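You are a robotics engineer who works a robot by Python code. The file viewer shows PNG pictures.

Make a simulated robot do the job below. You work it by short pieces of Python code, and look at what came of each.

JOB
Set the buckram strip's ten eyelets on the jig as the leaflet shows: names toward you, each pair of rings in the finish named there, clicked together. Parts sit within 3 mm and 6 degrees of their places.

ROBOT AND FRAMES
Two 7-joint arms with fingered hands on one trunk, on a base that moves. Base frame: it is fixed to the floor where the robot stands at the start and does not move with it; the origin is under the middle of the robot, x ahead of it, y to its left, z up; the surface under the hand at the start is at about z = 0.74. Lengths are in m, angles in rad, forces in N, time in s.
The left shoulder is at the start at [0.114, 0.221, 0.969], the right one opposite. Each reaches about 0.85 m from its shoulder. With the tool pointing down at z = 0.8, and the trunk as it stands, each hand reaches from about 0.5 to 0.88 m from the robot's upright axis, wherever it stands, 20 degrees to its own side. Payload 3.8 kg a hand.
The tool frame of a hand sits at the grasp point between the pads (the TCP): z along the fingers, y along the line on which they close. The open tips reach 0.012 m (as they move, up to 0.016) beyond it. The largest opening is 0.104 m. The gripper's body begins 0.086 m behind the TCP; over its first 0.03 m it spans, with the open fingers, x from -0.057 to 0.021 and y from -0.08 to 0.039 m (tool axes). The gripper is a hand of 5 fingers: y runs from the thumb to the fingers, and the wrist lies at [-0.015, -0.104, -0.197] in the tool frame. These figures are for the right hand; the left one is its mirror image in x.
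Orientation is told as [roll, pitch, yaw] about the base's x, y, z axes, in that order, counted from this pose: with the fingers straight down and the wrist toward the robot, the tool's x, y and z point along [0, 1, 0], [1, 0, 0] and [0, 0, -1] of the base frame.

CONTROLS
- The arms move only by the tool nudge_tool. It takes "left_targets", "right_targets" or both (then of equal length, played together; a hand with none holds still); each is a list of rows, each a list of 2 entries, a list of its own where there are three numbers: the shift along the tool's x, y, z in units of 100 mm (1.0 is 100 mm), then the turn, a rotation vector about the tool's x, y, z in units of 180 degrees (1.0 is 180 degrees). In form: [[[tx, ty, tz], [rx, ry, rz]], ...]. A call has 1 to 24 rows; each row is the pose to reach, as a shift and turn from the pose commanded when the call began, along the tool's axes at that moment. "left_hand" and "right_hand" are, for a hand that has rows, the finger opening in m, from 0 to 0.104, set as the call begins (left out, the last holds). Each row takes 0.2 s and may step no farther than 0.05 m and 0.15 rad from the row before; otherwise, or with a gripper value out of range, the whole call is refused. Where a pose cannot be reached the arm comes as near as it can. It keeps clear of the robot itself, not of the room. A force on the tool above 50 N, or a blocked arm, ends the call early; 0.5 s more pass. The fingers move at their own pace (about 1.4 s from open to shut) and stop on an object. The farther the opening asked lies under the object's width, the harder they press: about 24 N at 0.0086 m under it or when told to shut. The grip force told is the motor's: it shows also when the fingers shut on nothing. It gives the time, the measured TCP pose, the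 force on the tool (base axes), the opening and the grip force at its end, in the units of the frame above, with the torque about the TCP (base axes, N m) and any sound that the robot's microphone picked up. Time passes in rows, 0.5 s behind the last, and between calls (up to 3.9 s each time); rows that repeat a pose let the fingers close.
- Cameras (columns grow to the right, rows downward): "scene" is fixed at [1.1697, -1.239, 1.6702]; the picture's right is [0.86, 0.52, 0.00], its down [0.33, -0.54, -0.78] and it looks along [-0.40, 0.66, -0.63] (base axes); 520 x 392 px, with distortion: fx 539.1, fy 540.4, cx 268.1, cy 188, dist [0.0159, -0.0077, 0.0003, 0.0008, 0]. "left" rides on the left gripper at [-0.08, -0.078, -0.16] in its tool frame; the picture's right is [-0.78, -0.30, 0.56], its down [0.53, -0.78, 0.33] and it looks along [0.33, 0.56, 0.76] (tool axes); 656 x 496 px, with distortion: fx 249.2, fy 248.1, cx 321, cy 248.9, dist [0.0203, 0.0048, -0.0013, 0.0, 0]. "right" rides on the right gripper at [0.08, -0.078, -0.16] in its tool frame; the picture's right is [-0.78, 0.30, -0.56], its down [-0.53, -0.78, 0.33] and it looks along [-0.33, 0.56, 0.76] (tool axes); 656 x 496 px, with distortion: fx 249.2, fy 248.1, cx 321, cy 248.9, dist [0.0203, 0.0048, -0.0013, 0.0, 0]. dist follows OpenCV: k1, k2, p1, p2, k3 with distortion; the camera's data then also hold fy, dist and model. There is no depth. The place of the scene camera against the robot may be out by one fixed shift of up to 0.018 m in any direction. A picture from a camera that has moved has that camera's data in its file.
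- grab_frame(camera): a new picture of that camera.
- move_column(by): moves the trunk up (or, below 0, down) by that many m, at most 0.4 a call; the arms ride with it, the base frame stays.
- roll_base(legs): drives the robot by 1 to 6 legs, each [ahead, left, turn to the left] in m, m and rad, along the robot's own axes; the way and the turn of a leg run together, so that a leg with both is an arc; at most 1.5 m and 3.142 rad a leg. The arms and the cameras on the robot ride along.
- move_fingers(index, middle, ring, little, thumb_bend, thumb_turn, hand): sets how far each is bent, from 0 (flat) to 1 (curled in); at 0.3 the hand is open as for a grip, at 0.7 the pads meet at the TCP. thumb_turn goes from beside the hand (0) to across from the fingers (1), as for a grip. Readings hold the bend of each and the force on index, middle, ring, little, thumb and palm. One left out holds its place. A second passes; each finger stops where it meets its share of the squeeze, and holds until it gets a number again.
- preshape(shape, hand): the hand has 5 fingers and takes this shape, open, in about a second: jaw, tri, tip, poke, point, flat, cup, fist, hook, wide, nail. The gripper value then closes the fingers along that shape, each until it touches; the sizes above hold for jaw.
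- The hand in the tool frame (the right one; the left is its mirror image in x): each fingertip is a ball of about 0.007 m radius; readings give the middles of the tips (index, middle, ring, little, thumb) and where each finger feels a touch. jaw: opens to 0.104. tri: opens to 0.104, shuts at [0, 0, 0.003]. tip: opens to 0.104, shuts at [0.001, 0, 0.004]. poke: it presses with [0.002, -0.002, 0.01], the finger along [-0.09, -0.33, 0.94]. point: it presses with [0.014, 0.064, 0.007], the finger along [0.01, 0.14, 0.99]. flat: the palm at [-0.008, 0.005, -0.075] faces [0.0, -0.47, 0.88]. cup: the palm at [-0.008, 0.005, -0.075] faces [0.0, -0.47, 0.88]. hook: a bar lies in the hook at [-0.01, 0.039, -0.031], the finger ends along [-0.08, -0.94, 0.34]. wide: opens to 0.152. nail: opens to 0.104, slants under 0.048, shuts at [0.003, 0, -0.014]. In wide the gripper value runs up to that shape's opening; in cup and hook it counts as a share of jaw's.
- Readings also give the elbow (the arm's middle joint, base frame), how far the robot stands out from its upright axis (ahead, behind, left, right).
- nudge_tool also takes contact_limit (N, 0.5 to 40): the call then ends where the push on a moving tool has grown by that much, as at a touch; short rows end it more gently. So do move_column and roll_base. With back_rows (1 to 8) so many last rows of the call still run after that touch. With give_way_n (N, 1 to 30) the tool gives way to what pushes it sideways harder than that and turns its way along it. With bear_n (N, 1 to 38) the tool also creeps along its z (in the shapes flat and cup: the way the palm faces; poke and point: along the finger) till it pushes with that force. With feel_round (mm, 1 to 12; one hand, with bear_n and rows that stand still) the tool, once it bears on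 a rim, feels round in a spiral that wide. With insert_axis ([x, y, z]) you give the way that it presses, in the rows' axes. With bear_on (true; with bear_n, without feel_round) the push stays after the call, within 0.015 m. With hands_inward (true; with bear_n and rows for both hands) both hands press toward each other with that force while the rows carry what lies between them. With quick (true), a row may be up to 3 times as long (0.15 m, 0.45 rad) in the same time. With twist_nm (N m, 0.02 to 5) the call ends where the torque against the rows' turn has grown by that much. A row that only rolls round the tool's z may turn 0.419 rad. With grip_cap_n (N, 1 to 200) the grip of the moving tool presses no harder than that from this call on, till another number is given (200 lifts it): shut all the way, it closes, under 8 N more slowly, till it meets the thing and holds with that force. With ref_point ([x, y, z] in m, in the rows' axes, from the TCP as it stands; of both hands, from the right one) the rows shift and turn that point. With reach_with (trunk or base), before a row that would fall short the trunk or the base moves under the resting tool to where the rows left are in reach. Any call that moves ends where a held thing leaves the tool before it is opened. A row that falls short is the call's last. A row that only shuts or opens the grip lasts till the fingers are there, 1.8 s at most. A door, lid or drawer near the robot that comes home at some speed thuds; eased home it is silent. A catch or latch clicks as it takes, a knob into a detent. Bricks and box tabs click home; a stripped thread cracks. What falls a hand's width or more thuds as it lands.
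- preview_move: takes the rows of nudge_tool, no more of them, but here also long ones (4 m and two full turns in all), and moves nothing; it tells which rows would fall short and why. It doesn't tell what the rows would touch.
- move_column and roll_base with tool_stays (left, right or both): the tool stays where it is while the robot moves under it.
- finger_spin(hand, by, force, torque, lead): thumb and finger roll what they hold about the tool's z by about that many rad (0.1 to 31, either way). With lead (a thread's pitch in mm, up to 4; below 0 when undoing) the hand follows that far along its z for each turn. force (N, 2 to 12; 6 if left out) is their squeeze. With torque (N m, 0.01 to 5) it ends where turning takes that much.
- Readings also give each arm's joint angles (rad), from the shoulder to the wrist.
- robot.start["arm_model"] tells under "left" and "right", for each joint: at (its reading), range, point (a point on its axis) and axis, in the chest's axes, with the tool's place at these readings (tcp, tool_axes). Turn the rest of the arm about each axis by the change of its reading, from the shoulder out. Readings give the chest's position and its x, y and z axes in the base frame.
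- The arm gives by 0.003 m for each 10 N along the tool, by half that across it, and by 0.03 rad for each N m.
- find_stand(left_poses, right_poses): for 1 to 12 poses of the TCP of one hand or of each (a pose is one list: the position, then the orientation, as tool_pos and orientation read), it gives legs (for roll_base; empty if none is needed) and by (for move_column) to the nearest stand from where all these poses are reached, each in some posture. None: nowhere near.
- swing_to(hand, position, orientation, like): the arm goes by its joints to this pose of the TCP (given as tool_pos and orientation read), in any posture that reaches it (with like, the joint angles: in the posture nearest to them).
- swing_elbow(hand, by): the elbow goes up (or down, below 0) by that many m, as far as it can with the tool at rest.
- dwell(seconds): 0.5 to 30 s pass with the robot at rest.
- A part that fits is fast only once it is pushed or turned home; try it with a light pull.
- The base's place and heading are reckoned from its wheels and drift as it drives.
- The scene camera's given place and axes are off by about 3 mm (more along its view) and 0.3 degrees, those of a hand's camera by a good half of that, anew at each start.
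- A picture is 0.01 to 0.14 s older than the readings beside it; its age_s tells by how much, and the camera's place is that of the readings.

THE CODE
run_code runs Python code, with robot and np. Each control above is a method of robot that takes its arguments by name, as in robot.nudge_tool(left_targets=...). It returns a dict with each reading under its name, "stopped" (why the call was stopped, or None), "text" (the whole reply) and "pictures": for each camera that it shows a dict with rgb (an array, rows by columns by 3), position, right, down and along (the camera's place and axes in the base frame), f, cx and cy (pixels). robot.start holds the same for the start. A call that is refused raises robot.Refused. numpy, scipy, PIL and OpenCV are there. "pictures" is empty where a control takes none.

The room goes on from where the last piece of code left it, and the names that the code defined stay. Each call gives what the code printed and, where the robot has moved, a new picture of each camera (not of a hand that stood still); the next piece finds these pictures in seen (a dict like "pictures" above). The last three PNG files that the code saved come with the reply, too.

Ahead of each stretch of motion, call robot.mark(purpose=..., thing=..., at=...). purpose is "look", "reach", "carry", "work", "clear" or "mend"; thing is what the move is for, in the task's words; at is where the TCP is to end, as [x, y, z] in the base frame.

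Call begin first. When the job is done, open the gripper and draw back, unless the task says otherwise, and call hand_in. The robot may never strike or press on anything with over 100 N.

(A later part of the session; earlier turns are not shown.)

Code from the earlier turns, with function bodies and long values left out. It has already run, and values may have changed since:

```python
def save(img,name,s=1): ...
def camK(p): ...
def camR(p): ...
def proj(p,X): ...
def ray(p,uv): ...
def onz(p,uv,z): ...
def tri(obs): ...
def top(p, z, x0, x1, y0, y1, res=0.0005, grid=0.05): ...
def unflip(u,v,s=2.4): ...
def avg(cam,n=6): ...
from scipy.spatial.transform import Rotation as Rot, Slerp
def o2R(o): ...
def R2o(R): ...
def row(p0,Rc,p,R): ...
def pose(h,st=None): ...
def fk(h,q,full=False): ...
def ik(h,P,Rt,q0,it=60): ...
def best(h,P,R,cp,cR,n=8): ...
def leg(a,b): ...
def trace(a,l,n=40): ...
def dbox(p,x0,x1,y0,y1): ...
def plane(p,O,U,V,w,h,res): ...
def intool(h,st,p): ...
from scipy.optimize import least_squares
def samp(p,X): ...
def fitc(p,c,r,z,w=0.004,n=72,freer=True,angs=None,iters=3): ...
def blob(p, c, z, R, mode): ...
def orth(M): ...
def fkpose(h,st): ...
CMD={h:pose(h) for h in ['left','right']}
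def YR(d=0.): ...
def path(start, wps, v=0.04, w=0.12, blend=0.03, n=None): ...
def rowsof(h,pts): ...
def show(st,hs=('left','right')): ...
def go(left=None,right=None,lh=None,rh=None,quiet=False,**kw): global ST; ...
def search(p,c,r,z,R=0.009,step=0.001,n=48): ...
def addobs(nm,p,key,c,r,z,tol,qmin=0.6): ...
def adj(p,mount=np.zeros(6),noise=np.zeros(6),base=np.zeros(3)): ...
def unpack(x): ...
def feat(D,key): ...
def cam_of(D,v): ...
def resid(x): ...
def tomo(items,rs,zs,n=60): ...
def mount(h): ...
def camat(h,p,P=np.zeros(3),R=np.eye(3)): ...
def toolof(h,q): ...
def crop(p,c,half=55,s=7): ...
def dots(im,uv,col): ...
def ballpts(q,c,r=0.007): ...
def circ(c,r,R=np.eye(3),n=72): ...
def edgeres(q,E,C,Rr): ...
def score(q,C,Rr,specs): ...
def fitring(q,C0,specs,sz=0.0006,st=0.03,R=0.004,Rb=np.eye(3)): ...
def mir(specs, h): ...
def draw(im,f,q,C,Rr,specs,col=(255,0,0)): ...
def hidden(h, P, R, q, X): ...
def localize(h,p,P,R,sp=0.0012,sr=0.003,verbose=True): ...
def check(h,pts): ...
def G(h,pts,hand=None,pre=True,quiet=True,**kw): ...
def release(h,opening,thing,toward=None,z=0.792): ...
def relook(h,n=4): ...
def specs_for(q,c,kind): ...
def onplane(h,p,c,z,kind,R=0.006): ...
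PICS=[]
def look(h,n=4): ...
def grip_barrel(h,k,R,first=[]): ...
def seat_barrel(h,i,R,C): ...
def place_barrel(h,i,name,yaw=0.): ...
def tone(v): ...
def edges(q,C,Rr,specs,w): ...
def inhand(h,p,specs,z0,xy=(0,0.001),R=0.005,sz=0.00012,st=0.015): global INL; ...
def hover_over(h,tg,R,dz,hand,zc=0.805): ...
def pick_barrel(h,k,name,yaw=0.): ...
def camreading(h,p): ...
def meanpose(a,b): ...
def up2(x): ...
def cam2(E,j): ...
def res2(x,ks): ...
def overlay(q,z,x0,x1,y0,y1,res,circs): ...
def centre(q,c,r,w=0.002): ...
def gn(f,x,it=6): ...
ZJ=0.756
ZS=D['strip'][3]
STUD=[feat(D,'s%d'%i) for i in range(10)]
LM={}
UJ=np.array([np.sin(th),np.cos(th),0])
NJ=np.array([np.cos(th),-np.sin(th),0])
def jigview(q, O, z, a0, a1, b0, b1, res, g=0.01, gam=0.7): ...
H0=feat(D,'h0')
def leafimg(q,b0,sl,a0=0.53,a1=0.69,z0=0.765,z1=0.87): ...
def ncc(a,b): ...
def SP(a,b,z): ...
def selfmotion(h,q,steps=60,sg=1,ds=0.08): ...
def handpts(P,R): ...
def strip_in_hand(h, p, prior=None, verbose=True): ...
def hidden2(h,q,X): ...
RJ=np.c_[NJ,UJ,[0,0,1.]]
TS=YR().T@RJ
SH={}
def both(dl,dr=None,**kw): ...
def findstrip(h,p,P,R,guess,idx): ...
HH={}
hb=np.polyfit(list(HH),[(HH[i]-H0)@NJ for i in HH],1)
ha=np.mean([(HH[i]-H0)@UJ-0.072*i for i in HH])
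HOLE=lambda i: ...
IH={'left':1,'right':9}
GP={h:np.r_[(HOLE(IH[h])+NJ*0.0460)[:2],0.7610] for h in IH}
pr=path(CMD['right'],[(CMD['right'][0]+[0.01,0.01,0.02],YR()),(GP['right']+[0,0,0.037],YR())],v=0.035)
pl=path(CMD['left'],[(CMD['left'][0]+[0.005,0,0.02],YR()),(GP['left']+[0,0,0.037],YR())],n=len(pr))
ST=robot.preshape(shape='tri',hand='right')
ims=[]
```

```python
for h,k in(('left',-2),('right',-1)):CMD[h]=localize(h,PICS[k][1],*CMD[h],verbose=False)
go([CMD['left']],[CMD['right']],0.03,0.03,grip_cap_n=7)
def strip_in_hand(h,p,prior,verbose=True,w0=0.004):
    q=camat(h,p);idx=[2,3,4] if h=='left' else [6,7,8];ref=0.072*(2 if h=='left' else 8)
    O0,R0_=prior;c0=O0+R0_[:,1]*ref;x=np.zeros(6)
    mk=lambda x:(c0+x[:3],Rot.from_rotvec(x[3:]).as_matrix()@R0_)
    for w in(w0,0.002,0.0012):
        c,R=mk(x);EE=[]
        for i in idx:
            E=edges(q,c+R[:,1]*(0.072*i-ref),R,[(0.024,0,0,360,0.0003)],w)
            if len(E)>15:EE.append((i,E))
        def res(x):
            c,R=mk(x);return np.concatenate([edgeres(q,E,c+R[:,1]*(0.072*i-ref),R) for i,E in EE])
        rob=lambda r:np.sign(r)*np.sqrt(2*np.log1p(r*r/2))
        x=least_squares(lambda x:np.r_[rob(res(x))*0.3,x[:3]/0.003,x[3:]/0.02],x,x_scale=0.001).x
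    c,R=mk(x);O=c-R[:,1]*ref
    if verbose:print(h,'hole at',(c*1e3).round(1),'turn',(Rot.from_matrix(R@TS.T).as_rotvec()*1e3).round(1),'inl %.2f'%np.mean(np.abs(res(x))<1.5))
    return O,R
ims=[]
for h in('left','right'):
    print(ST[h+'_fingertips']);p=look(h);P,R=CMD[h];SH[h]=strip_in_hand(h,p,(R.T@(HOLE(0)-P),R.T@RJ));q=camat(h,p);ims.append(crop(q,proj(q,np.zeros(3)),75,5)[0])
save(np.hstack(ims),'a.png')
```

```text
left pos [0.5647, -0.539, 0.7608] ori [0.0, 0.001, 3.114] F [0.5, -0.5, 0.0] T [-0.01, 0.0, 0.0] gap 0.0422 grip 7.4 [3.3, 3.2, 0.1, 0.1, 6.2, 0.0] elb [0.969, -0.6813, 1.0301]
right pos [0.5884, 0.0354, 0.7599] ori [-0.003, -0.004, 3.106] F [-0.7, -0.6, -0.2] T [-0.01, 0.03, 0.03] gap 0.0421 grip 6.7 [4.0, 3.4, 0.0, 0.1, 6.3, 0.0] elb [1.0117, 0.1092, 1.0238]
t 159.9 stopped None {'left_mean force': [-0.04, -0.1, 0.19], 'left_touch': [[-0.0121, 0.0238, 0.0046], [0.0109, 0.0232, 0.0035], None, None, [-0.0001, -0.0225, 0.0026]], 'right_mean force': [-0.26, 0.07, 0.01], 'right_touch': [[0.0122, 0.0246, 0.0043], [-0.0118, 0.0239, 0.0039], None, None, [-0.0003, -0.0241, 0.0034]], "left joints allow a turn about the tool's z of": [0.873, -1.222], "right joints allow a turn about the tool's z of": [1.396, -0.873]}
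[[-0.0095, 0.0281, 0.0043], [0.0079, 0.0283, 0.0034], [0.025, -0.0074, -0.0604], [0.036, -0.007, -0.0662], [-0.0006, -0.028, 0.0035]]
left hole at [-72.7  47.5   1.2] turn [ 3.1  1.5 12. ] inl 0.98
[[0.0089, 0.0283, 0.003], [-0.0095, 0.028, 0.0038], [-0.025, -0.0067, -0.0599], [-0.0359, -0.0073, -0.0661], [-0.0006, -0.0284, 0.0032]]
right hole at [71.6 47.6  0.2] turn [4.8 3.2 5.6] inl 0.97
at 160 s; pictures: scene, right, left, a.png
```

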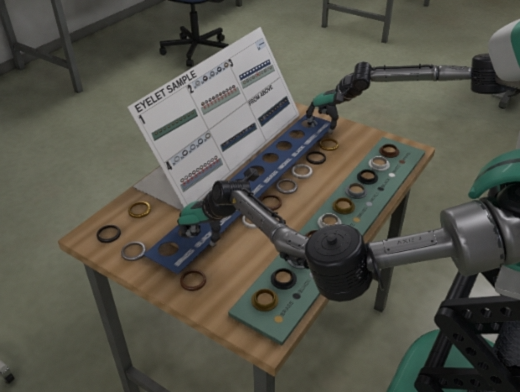

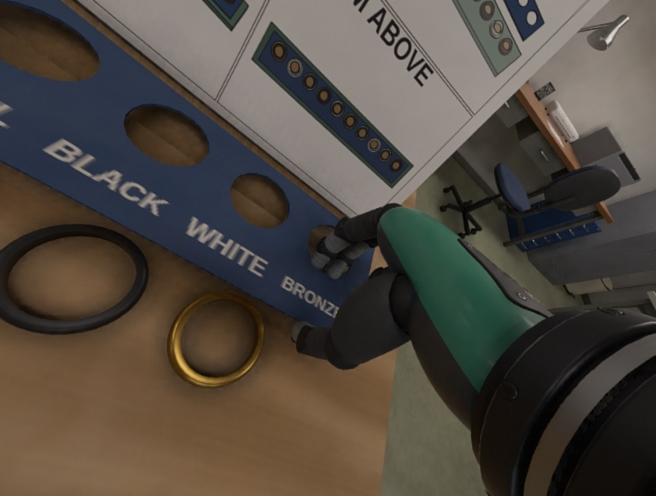

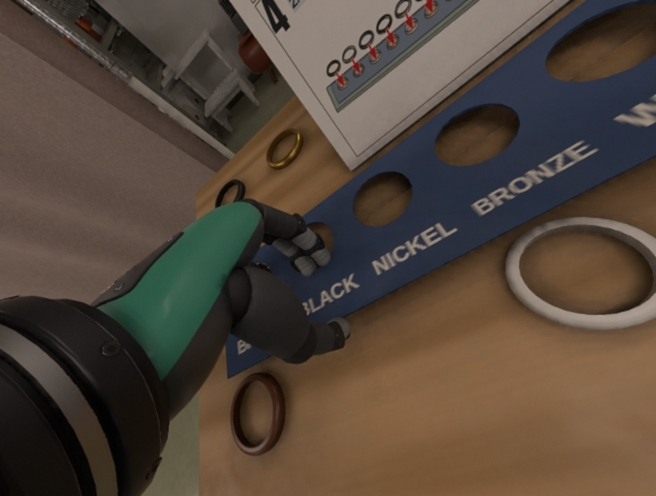

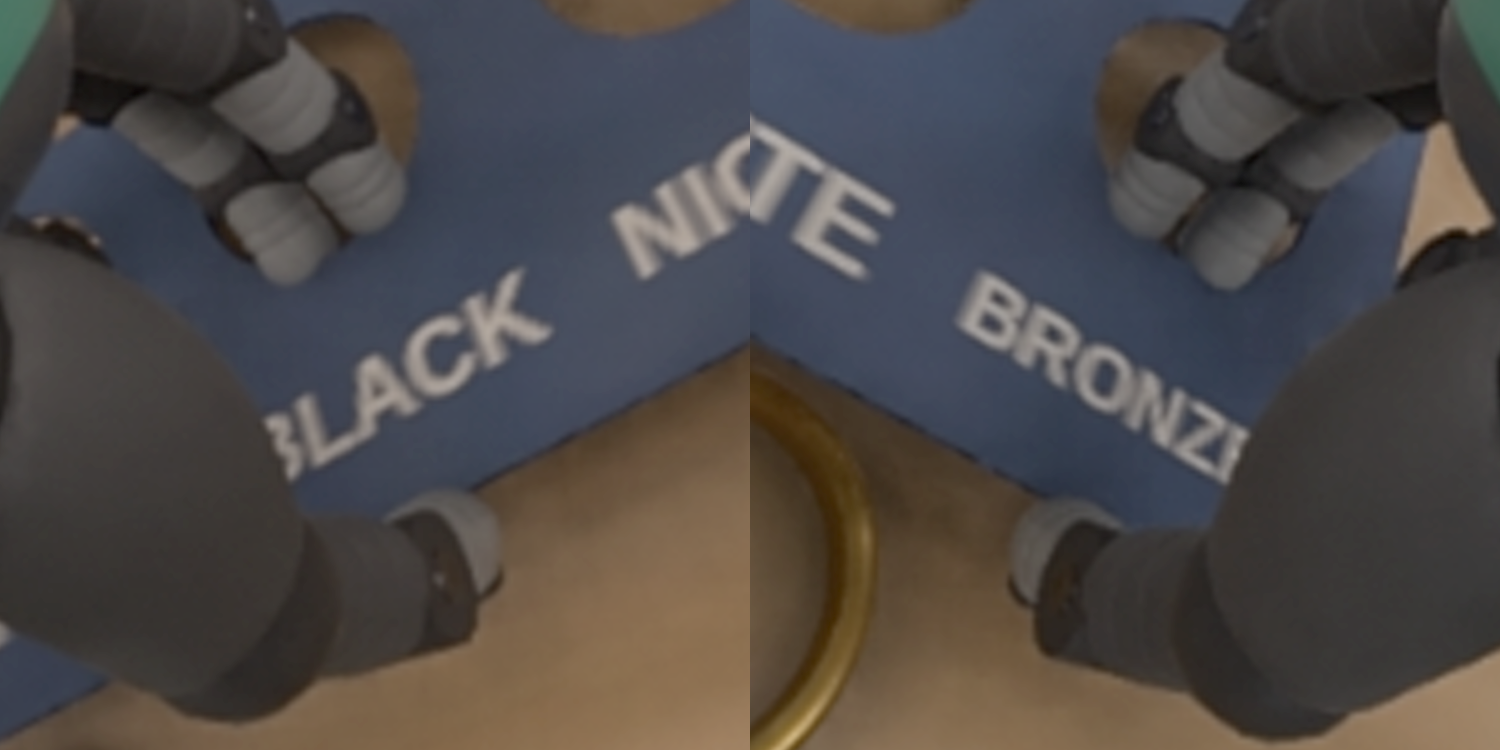

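```python
robot.mark(purpose='carry',thing='buckram strip onto the barrel rings',at=list(np.r_[(STUD[9]+NJ*0.046)[:2],0.782]))
both([np.array([0,0,z]) for z in(0.003,0.008,0.014,0.018)])
for h in('left','right'):SH[h]=strip_in_hand(h,look(h),SH[h])
```

```text
left pos [0.5658, -0.5404, 0.7769] ori [0.0, 0.001, 3.114] F [-0.5, 0.0, -0.9] T [0.01, -0.04, -0.03] gap 0.0418 grip 7.5 [3.4, 3.3, 0.0, 0.1, 6.1, 0.0] elb [0.9648, -0.6858, 1.0421]
right pos [0.5884, 0.0356, 0.7795] ori [-0.003, -0.004, 3.106] F [0.3, 0.1, -0.7] T [0.01, -0.01, -0.01] gap 0.0428 grip 6.7 [4.0, 3.3, 0.1, 0.0, 6.5, 0.1] elb [1.0094, 0.1138, 1.0281]
t 161.1 stopped None {'left_touch': [[-0.0118, 0.0246, 0.0039], [0.0113, 0.0249, 0.0046], None, None, [-0.0005, -0.0242, 0.0031]], 'right_touch': [[0.0132, 0.0238, 0.0039], [-0.0115, 0.0243, 0.0039], None, None, [0.0001, -0.0241, 0.0027]], "left joints allow a turn about the tool's z of": [0.873, -1.222], "right joints allow a turn about the tool's z of": [1.571, -0.873]}
left hole at [-72.8  47.2   1.7] turn [ 4.9 -1.6 12.2] inl 0.93
right hole at [71.7 47.   0.3] turn [10.5 -0.3  5.1] inl 0.97
at 161 s; pictures: scene, right, left
```

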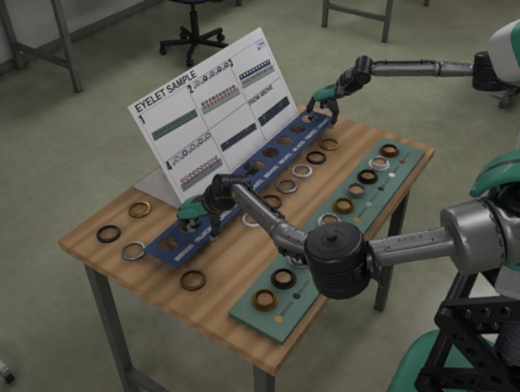

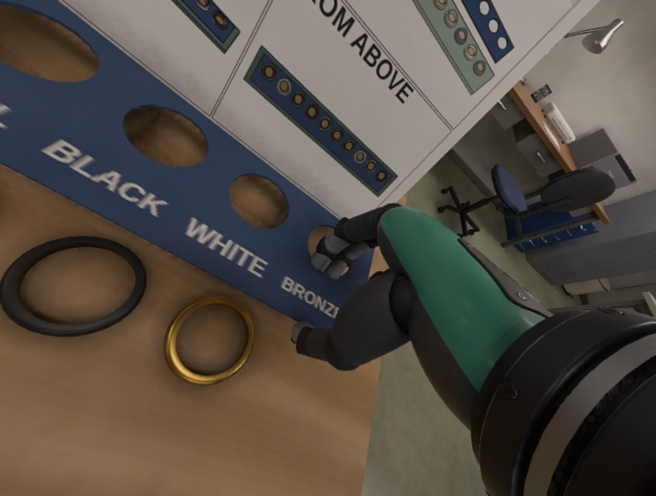

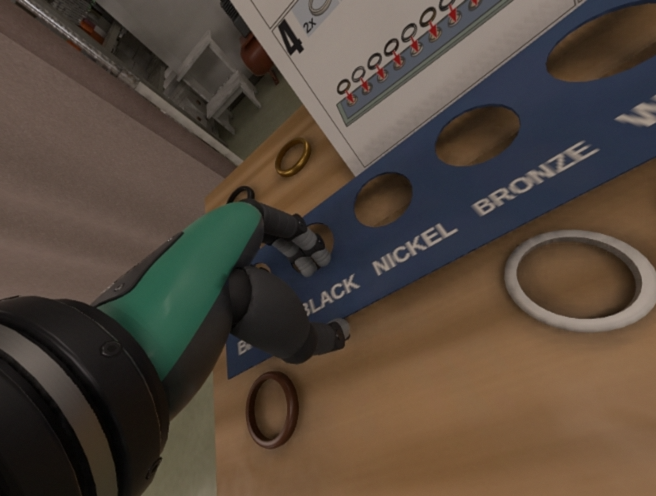

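```python
def hole_w(h,i,PR=None):
    P,R=PR or CMD[h];O,Rs=SH[h];return P+R@(O+Rs[:,1]*0.072*i)
def stripframe(a,b,phi):
    u=(b-a)/np.linalg.norm(b-a);n=np.cross(u,[0,0,1.]);n/=np.linalg.norm(n)
    return (a+b)/2,Rot.from_rotvec(u*phi).as_matrix()@np.c_[n,u,np.cross(n,u)]
a,b=hole_w('left',1),hole_w('right',9);print(a,b,np.linalg.norm(b-a))
T0=stripframe(a,b,0)
def carry(pts,T0,**kw):
    o={}
    for h in('left','right'):
        P,R=CMD[h];o[h]=[(c+Rs@T0[1].T@(P-T0[0]),Rs@T0[1].T@R) for c,Rs in pts]
    r=robot.preview_move(left_targets=rowsof('left',o['left']),right_targets=rowsof('right',o['right']))
    if 'every row is in reach' not in r['text']:raise RuntimeError(r['text'])
    return go(o['left'],o['right'],**kw)
PHI=np.radians(-18);DEL=0.0017
def goal(z,phi=PHI,db=0): return stripframe(np.r_[(STUD[1]+NJ*(db-DEL))[:2],z],np.r_[(STUD[9]+NJ*(db-DEL))[:2],z],phi)
T1=goal(0.787)
pts=path(T0,[(T0[0]+[0.03,0,0.02],T0[1]),goal(0.80,PHI*0.7,-0.06),T1],v=0.024,w=0.06,blend=0.03);print(len(pts))
carry(pts,T0)
ims=[]
for h in('left','right'):
    p=look(h,6);SH[h]=strip_in_hand(h,p,SH[h]);ims.append(p['rgb'][60:330,270:656] if h=='left' else p['rgb'][60:330,0:386])
save(np.vstack(ims),'a.png',2.8)
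```

```text
[ 0.51541655 -0.53738654  0.77767644] [0.5412894  0.0370763  0.77820385] 0.5750454169508573
14
left pos [0.8341, -0.5467, 0.8008] ori [0.0, 0.315, 3.125] F [-1.0, -2.2, -0.1] T [-0.05, 0.0, 0.08] gap 0.0423 grip 7.4 [5.5, 3.7, 0.1, 0.0, 7.1, 0.1] elb [1.0972, -0.8003, 1.0765]
right pos [0.8518, 0.0266, 0.8008] ori [-0.001, 0.31, 3.111] F [-0.2, 3.8, -0.4] T [0.01, 0.01, -0.03] gap 0.0428 grip 7.6 [5.2, 2.9, 0.0, 0.1, 6.3, 0.0] elb [1.1701, 0.205, 1.0961]
t 164.3 stopped None {'left_touch': [[-0.0121, 0.025, 0.0038], [0.0106, 0.0231, 0.003], None, None, [0.0001, -0.0232, 0.0026]], 'right_touch': [[0.0122, 0.0241, 0.0037], [-0.0109, 0.0234, 0.0044], None, None, [-0.0004, -0.0231, 0.0035]], "left joints allow a turn about the tool's z of": [3.665, -2.269], "right joints allow a turn about the tool's z of": [2.443, -3.491]}
left hole at [-72.   47.5   2.2] turn [ 9.2  3.1 12.2] inl 0.91
right hole at [71.4 46.7  0.8] turn [13.2 -2.3 -0.9] inl 0.95
at 164 s; pictures: scene, right, left, a.png
```

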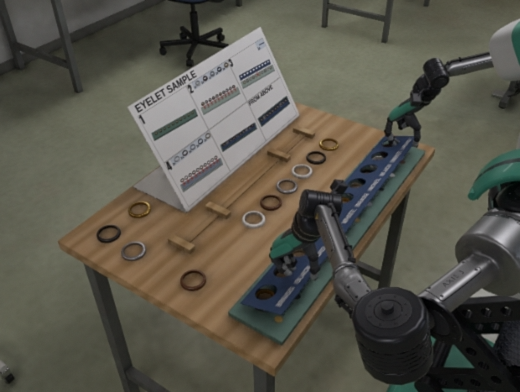

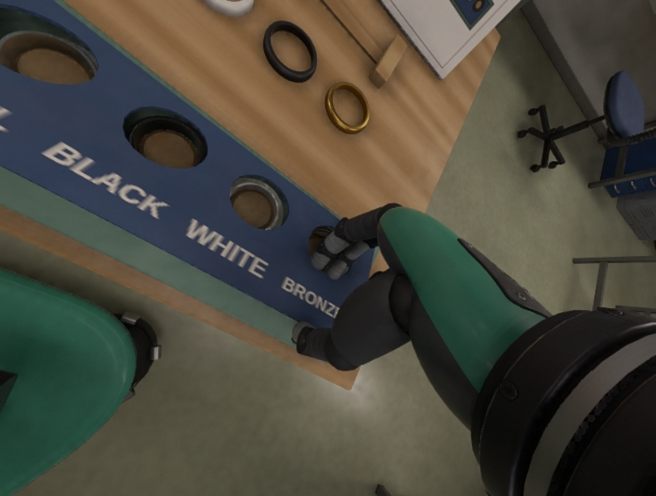

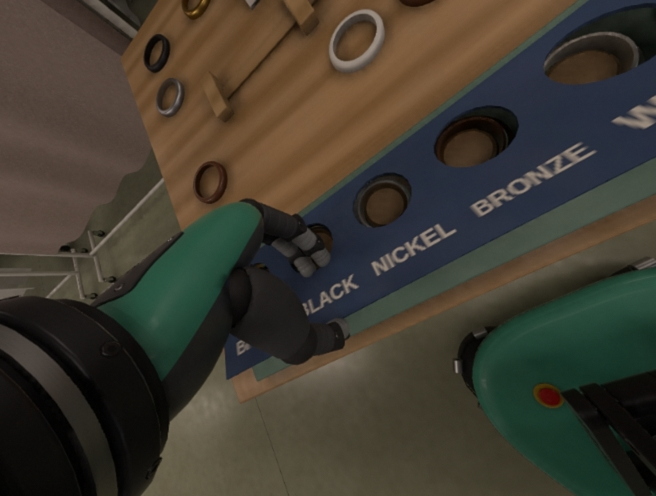

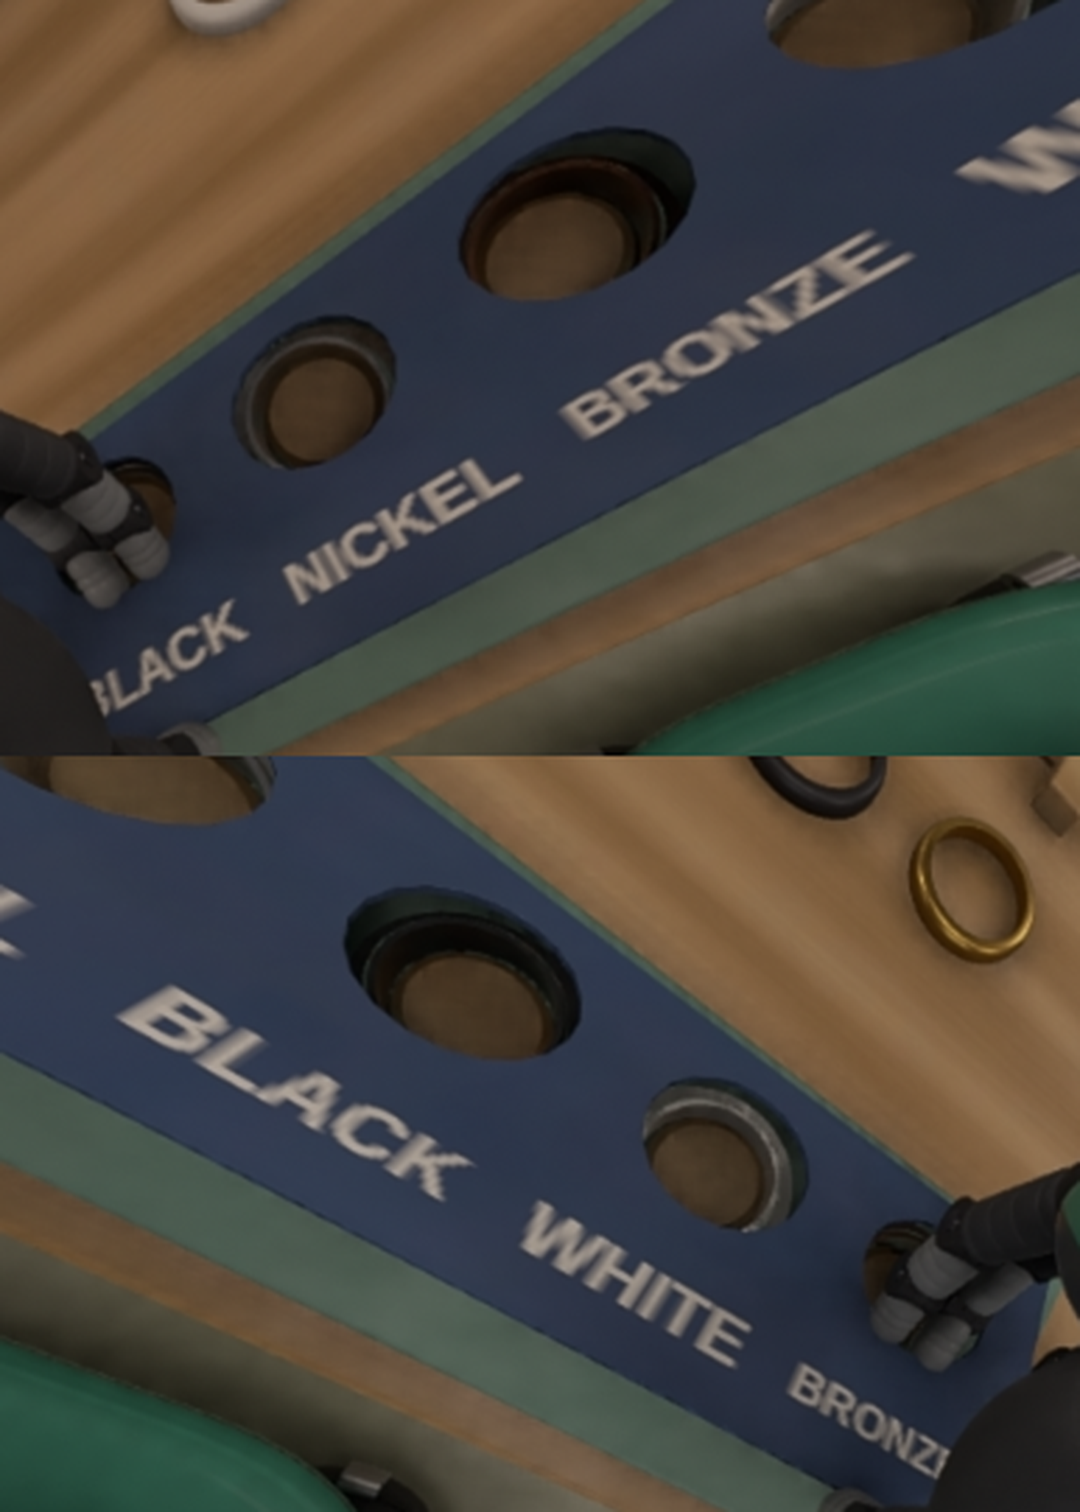

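```python
def localize2(h,p,P,R,items,vis=None,sp=0.0015,sr=0.003,w0=0.003,verbose=True):
    x=np.zeros(6);mk=lambda x:(P+x[:3],Rot.from_rotvec(x[3:]).as_matrix()@R)
    for w in(w0,0.0016,0.001):
        q=camat(h,p,*mk(x));Q=camR(q);EE=[];used=[]
        for k,(c,r,sg,a0,a1) in items.items():
            dist=np.linalg.norm(c-q['position']);uv=proj(q,c)
            if dist>0.42 or not(0<uv[0]<656 and 0<uv[1]<496):continue
            E=edges(q,c,np.eye(3),[(r,0,a0,a1,1)],w)
            if len(E)<10:continue
            d=np.array([e[0] for e in E]);m=~hidden(h,P,R,q,q['position']+d*0.2)
            if vis is not None:m&=vis(mk(x),q,d,k)
            if m.sum()<10:continue
            used.append((k,int(m.sum())));EE.append((d[m]@Q.T,c,r,sg*dist/0.2))
        if not EE:print(' nothing seen');return P,R
        dd=np.concatenate([e[0] for e in EE]);cc=np.concatenate([np.tile(e[1],(len(e[0]),1)) for e in EE]);rr=np.concatenate([np.full(len(e[0]),e[2]) for e in EE]);ss=np.concatenate([np.full(len(e[0]),e[3]) for e in EE])
        def res(x):
            q=camat(h,p,*mk(x));d=dd@camR(q);X=q['position']+d*((cc[:,2]-q['position'][2])/d[:,2])[:,None]
            return (np.linalg.norm((X-cc)[:,:2],axis=1)-rr)/ss
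        rob=lambda r:np.sign(r)*np.sqrt(2*np.log1p(r*r/2))
        x=least_squares(lambda x:np.r_[rob(res(x))*0.3,x[:3]/sp,x[3:]/sr],x,x_scale=0.001).x
    if verbose:print(' loc',h,(x*1e3).round(1),used,'inl %.2f'%np.mean(np.abs(res(x))<1.5))
    return mk(x)
ZST=ZJ+0.007
TOPS={'t%d'%i:(np.r_[STUD[i][:2],ZST],0.016,.00025,0,360) for i in range(10)}
def through(h):
    def vis(PR,q,d,k):
        O,Rs=SH[h];Ow=PR[0]+PR[1]@O;Rw=PR[1]@Rs;o=(q['position']-Ow)@Rw;dl=d@Rw;X=o+dl*(-o[2]/dl[:,2])[:,None]
        return np.hypot(X[:,0],(X[:,1]+0.036)%0.072-0.036)<0.0222
    return vis
def strip_state(pics):
    out={};ims=[]
    for h in('left','right'):
        p=pics[h];m=meanpose(pose(h),camreading(h,p));PR=localize2(h,p,*m,TOPS,through(h));out[h]=PR;q=camat(h,p,*PR)
        for i in((2,3) if h=='left' else (7,8)):
            e=hole_w(h,i,PR);print('  hole',i+1,'along %.1f toward %.1f z %.1f'%((e-STUD[i])@UJ*1e3,(e-STUD[i])@NJ*1e3,e[2]*1e3))
            im,f=crop(q,proj(q,STUD[i]+[0,0,0.01]),48,7);dots(im,f(proj(q,circ(np.r_[STUD[i][:2],ZST],0.016,n=40))),(255,0,0));dots(im,f(proj(q,circ(np.r_[STUD[i][:2],ZJ+0.0135],0.021,n=40))),(0,255,0));ims.append(im)
    save(np.vstack([np.hstack(ims[:2]),np.hstack(ims[2:])]),'a.png');return out
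PRS=strip_state({'left':PICS[-2][1],'right':PICS[-1][1]})
```

```text
loc left [ 0.9  0.3  1.4  0.9  0.1 -0. ] [('t2', 69), ('t3', 56), ('t4', 39)] inl 0.97
  hole 3 along 1.2 toward 0.5 z 785.6
  hole 4 along 1.3 toward -0.0 z 785.7
 loc right [-0.6  0.3  0.4  0.3  0.1  0.2] [('t6', 42), ('t7', 54), ('t8', 57)] inl 0.99
  hole 8 along 0.9 toward -2.1 z 786.2
  hole 9 along 1.0 toward -2.6 z 786.4
at 164 s; pictures: a.png
```

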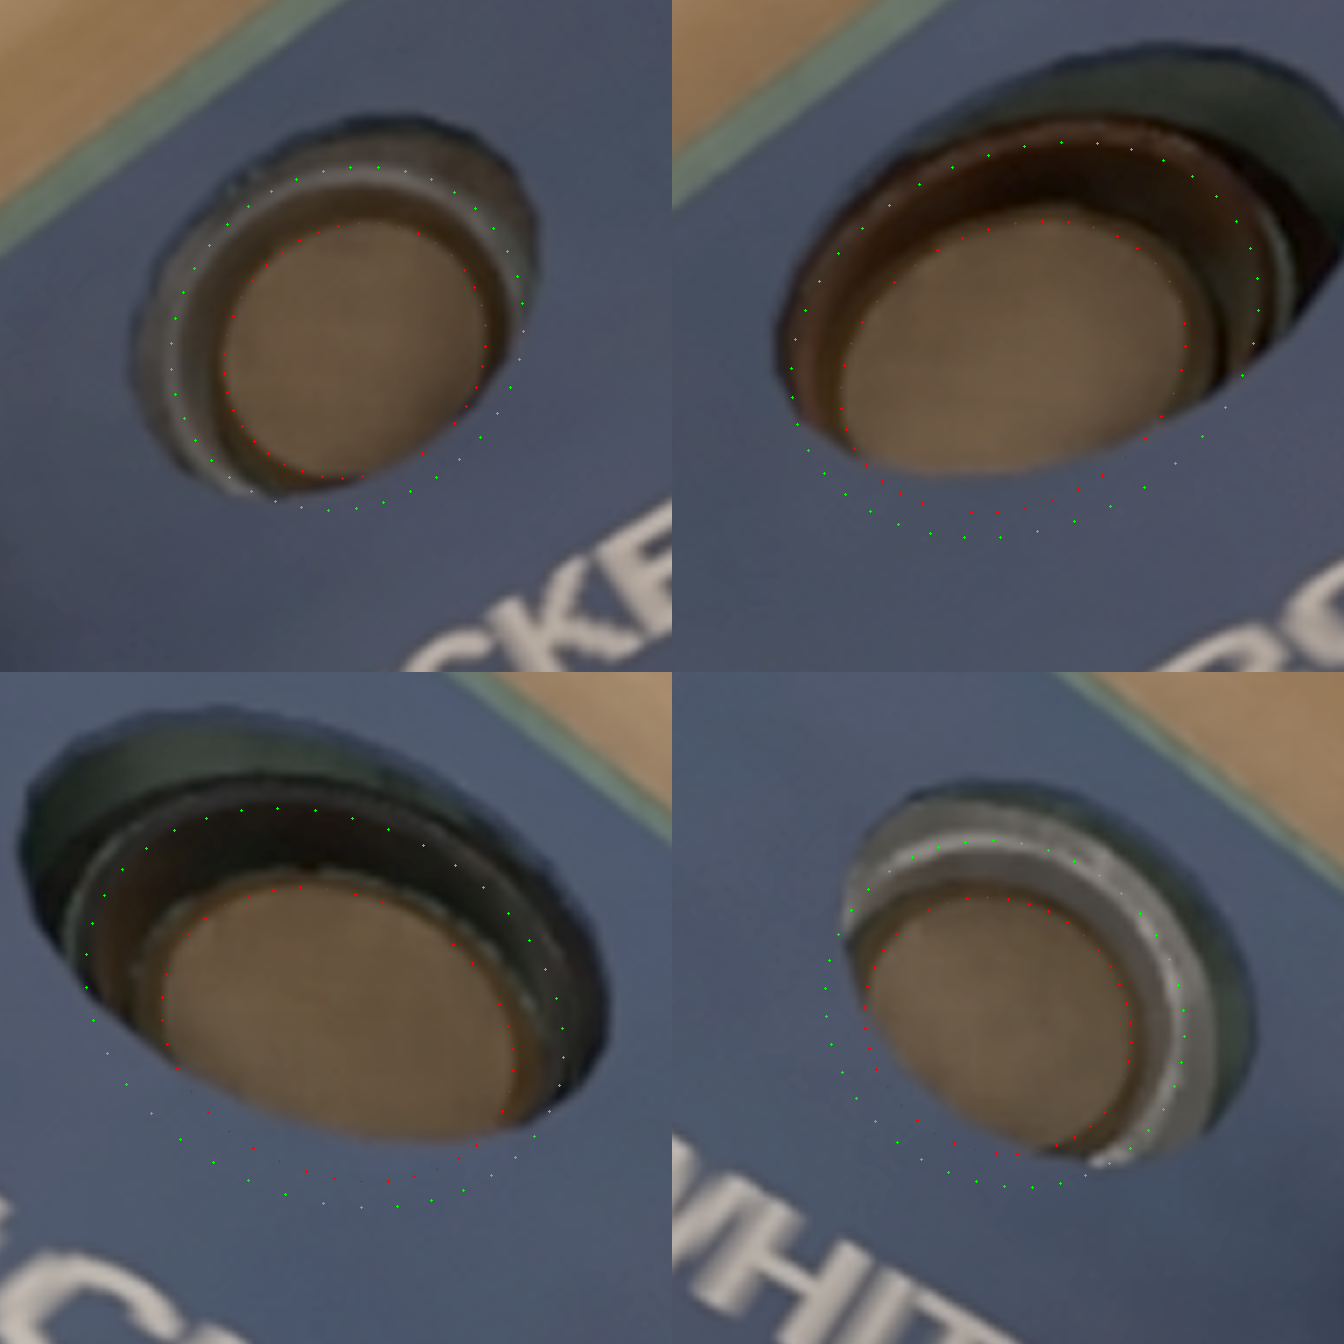

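```python
dl=-0.0018*UJ-0.0032*NJ;dr=-0.0004*UJ+0.0009*NJ;Z=np.array([0,0,1.])
both([dl*0.7-0.002*Z,dl-0.0045*Z,dl-0.0056*Z],[dr*0.7-0.002*Z,dr-0.005*Z,dr-0.0065*Z])
pics={}
for h in('left','right'):pics[h]=look(h,6);SH[h]=strip_in_hand(h,pics[h],SH[h])
PRS=strip_state(pics)
```

```text
left pos [0.831, -0.5493, 0.7962] ori [-0.002, 0.315, 3.124] F [0.7, -0.5, -0.9] T [0.01, -0.01, -0.01] gap 0.0423 grip 6.5 [4.4, 4.4, 0.0, 0.0, 6.9, 0.0] elb [1.0905, -0.7997, 1.0736]
right pos [0.853, 0.0259, 0.7961] ori [-0.001, 0.311, 3.111] F [0.3, 1.1, -0.7] T [0.0, 0.0, -0.04] gap 0.0428 grip 7.1 [4.8, 3.2, 0.0, 0.0, 6.2, 0.0] elb [1.165, 0.201, 1.0959]
t 165.2 stopped None {'left_touch': [[-0.0118, 0.0247, 0.0044], [0.0107, 0.0239, 0.003], None, None, [0.0002, -0.0234, 0.0027]], 'right_touch': [[0.0107, 0.0239, 0.0044], [-0.0114, 0.0241, 0.0028], None, None, [-0.0005, -0.0233, 0.0035]], "left joints allow a turn about the tool's z of": [3.491, -2.269], "right joints allow a turn about the tool's z of": [2.443, -3.491]}
left hole at [-72.4  46.9   2.4] turn [10.5 10.3 16.6] inl 0.94
right hole at [71.5 47.3  0.4] turn [10.6  2.5  7.6] inl 0.94
 loc left [ 0.1  0.2  0.8  0.4  0.  -0.7] [('t2', 62), ('t3', 56), ('t4', 46)] inl 0.98
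  hole 3 along -0.1 toward -2.7 z 781.1
  hole 4 along -0.1 toward -2.5 z 780.9
 loc right [ 0.1 -0.6  0.4  0.2  0.1  0.3] [('t6', 46), ('t7', 58), ('t8', 66)] inl 1.00
  hole 8 along -0.4 toward -1.8 z 780.5
  hole 9 along -0.3 toward -1.7 z 780.5
at 165 s; pictures: scene, right, left, a.png
```

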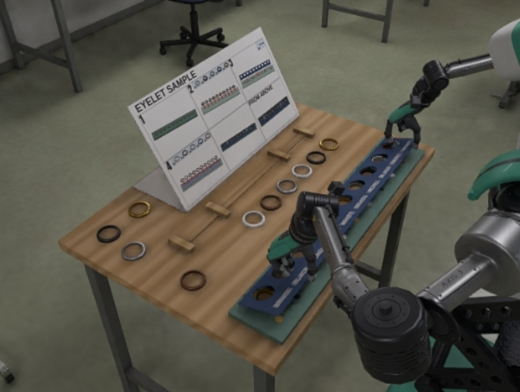

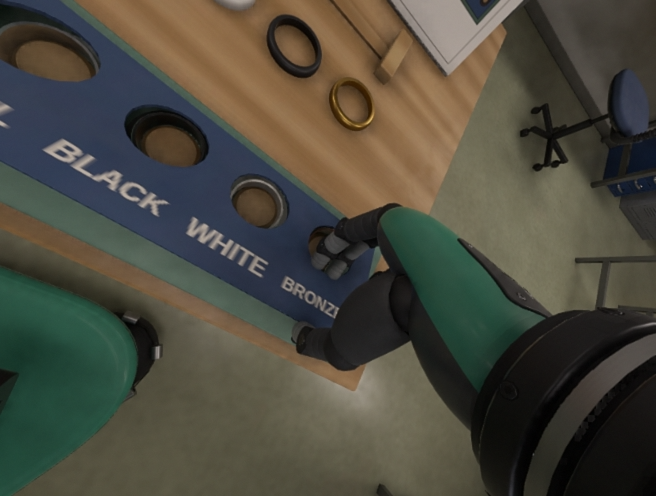

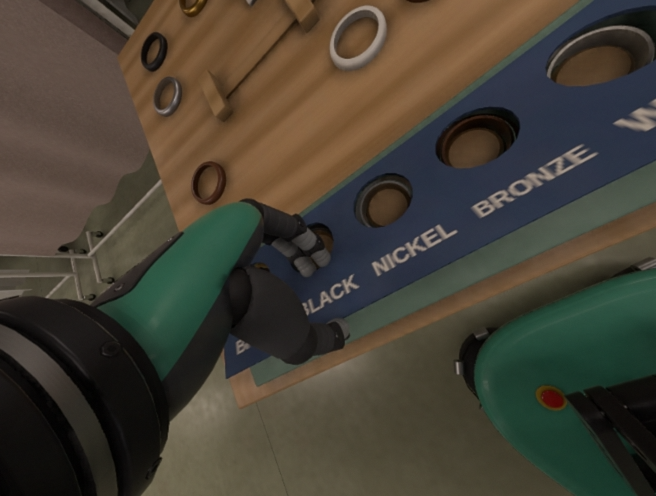

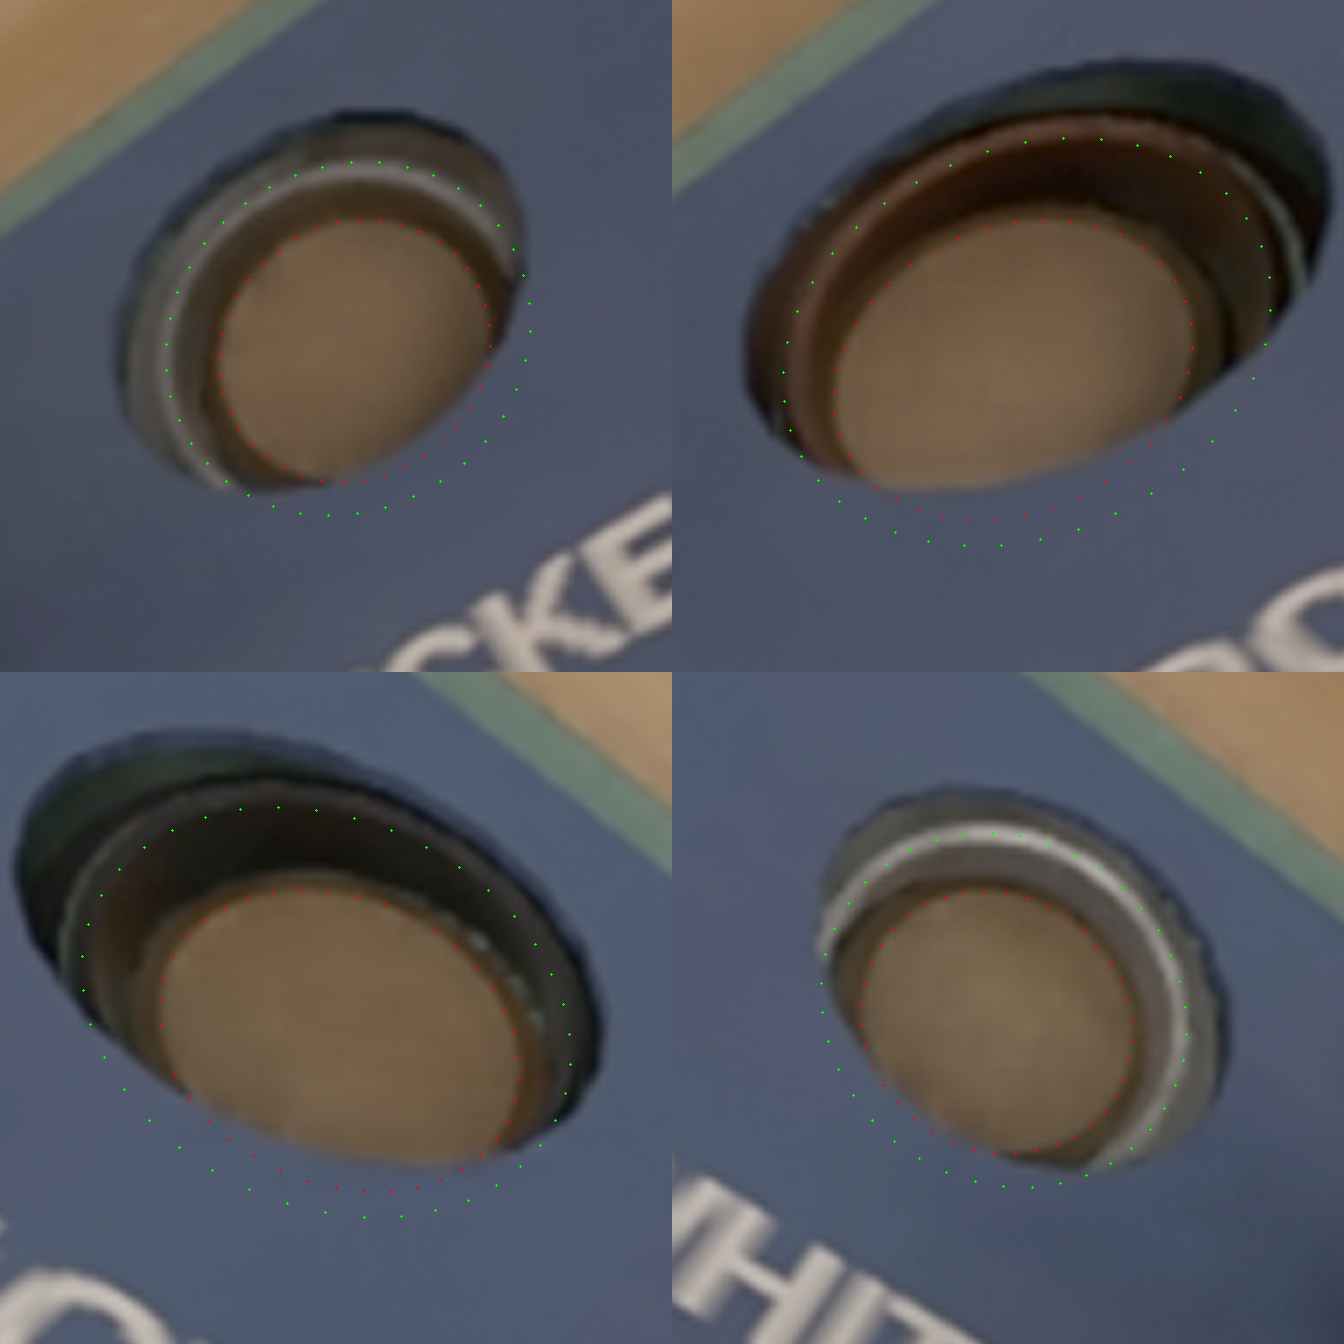

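```python
dl=0.0002*UJ+0.0006*NJ;dr=0.0002*UJ-0.0006*NJ
both([dl-z*Z for z in(0.002,0.004,0.0055,0.0068)],[dr-z*Z for z in(0.002,0.004,0.005,0.0062)],contact_limit=3)
pics={}
for h in('left','right'):pics[h]=look(h,6);SH[h]=strip_in_hand(h,pics[h],SH[h])
PRS=strip_state(pics)
```

```text
left pos [0.8316, -0.5492, 0.7893] ori [-0.002, 0.315, 3.124] F [-0.8, -0.2, -1.1] T [-0.02, -0.02, 0.02] gap 0.0423 grip 6.8 [4.4, 4.4, 0.1, 0.0, 6.9, 0.0] elb [1.0938, -0.797, 1.0758]
right pos [0.8536, 0.0263, 0.7882] ori [-0.001, 0.311, 3.111] F [0.3, 0.6, -0.4] T [0.03, 0.02, -0.01] gap 0.0428 grip 6.9 [6.3, 3.1, 0.0, 0.0, 6.7, 0.0] elb [1.167, 0.2007, 1.0942]
t 166.5 stopped None {'left_touch': [[-0.0119, 0.0239, 0.0038], [0.0111, 0.0232, 0.003], None, None, [0.0, -0.0225, 0.0031]], 'right_touch': [[0.0119, 0.025, 0.0045], [-0.0114, 0.024, 0.0048], None, None, [0.0007, -0.0221, 0.0035]], "left joints allow a turn about the tool's z of": [3.491, -2.269], "right joints allow a turn about the tool's z of": [2.443, -3.491]}
left hole at [-72.4  46.8   1.9] turn [15.  10.1 19.4] inl 0.85
right hole at [71.4 47.2  0.2] turn [9.6 1.1 8.2] inl 0.93
 loc left [ 0.2  0.3  0.8  0.6  0.1 -0.5] [('t2', 69), ('t3', 64), ('t4', 54)] inl 1.00
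  hole 3 along 0.0 toward -2.4 z 774.7
  hole 4 along 0.1 toward -2.0 z 774.7
 loc right [ 0.  -0.3  0.5  0.1  0.2 -0.2] [('t6', 55), ('t7', 68), ('t8', 76)] inl 1.00
  hole 8 along -0.0 toward -1.4 z 774.3
  hole 9 along 0.0 toward -1.3 z 774.4
at 167 s; pictures: scene, right, left, a.png
```

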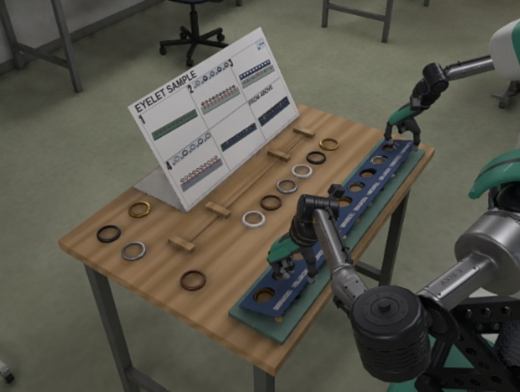

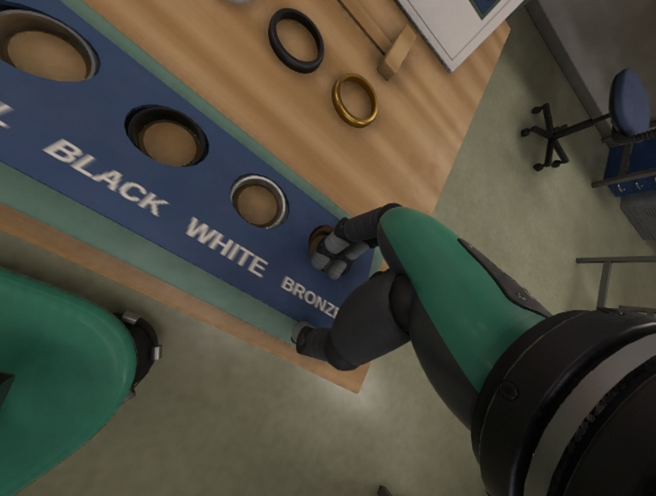

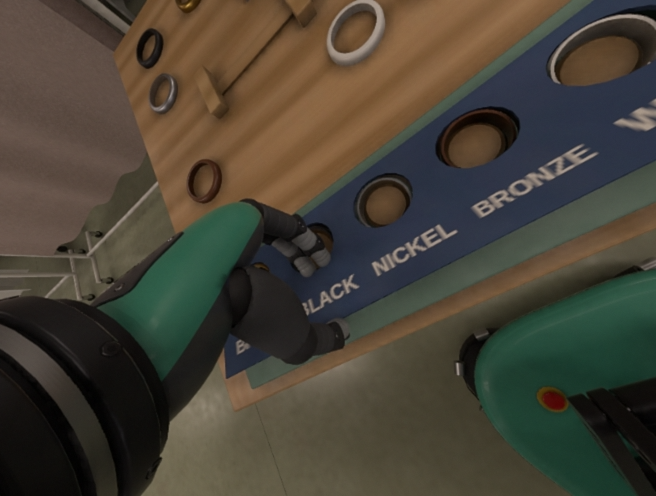

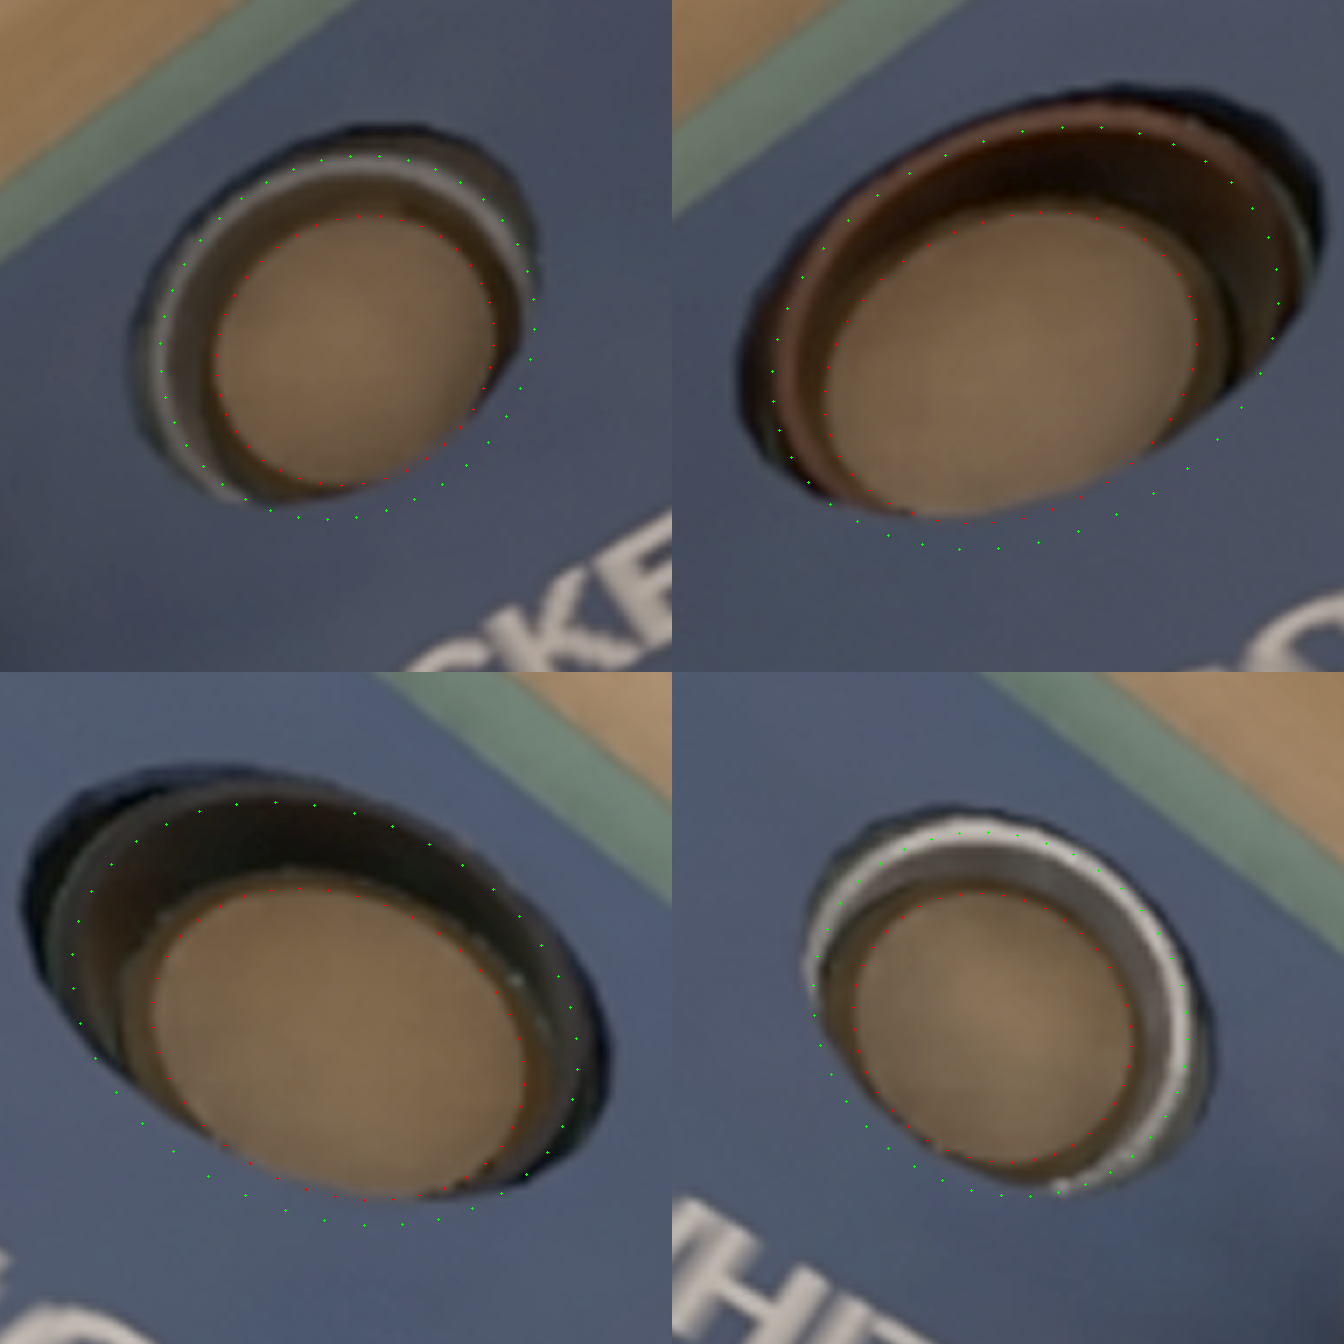

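```python
robot.mark(purpose='clear',thing='buckram strip',at=list(CMD['right'][0]+[0,0,0.03]))
for h in('left','right'):CMD[h]=PRS[h]
o={h:[CMD[h]]*4+path(CMD[h],[(CMD[h][0]+[0,0,0.012],CMD[h][1]),(CMD[h][0]+[-0.02,0,0.035],YR())],v=0.025,w=0.1,n=6) for h in CMD}
go(o['left'],o['right'],0.056,0.056)
pics={h:look(h,6) for h in CMD}
save(np.vstack([pics['left']['rgb'][60:400,270:656],pics['right']['rgb'][60:400,0:386]]),'a.png',2.3)
sc3=avg('scene',8);save(sc3['rgb'][120:350,215:435],'b.png',5.5)
```

```text
left pos [0.8117, -0.5486, 0.8239] ori [0.005, 0.0, 3.099] F [0.8, -0.8, 0.1] T [0.0, -0.04, 0.01] gap 0.0564 grip 0.1 [0.0, 0.1, 0.0, 0.0, 0.1, 0.1] elb [1.1275, -0.8103, 1.0894]
right pos [0.8345, 0.0262, 0.8233] ori [0.0, 0.0, 3.111] F [-0.1, 0.0, 0.4] T [-0.02, 0.01, -0.02] gap 0.0559 grip 0.1 [0.1, 0.0, 0.0, 0.1, 0.1, 0.1] elb [1.2043, 0.205, 1.1268]
t 169.7 stopped None {"left joints allow a turn about the tool's z of": [3.84, -1.92], "right joints allow a turn about the tool's z of": [2.094, -3.665]}
at 170 s; pictures: scene, right, left, a.png, b.png
```

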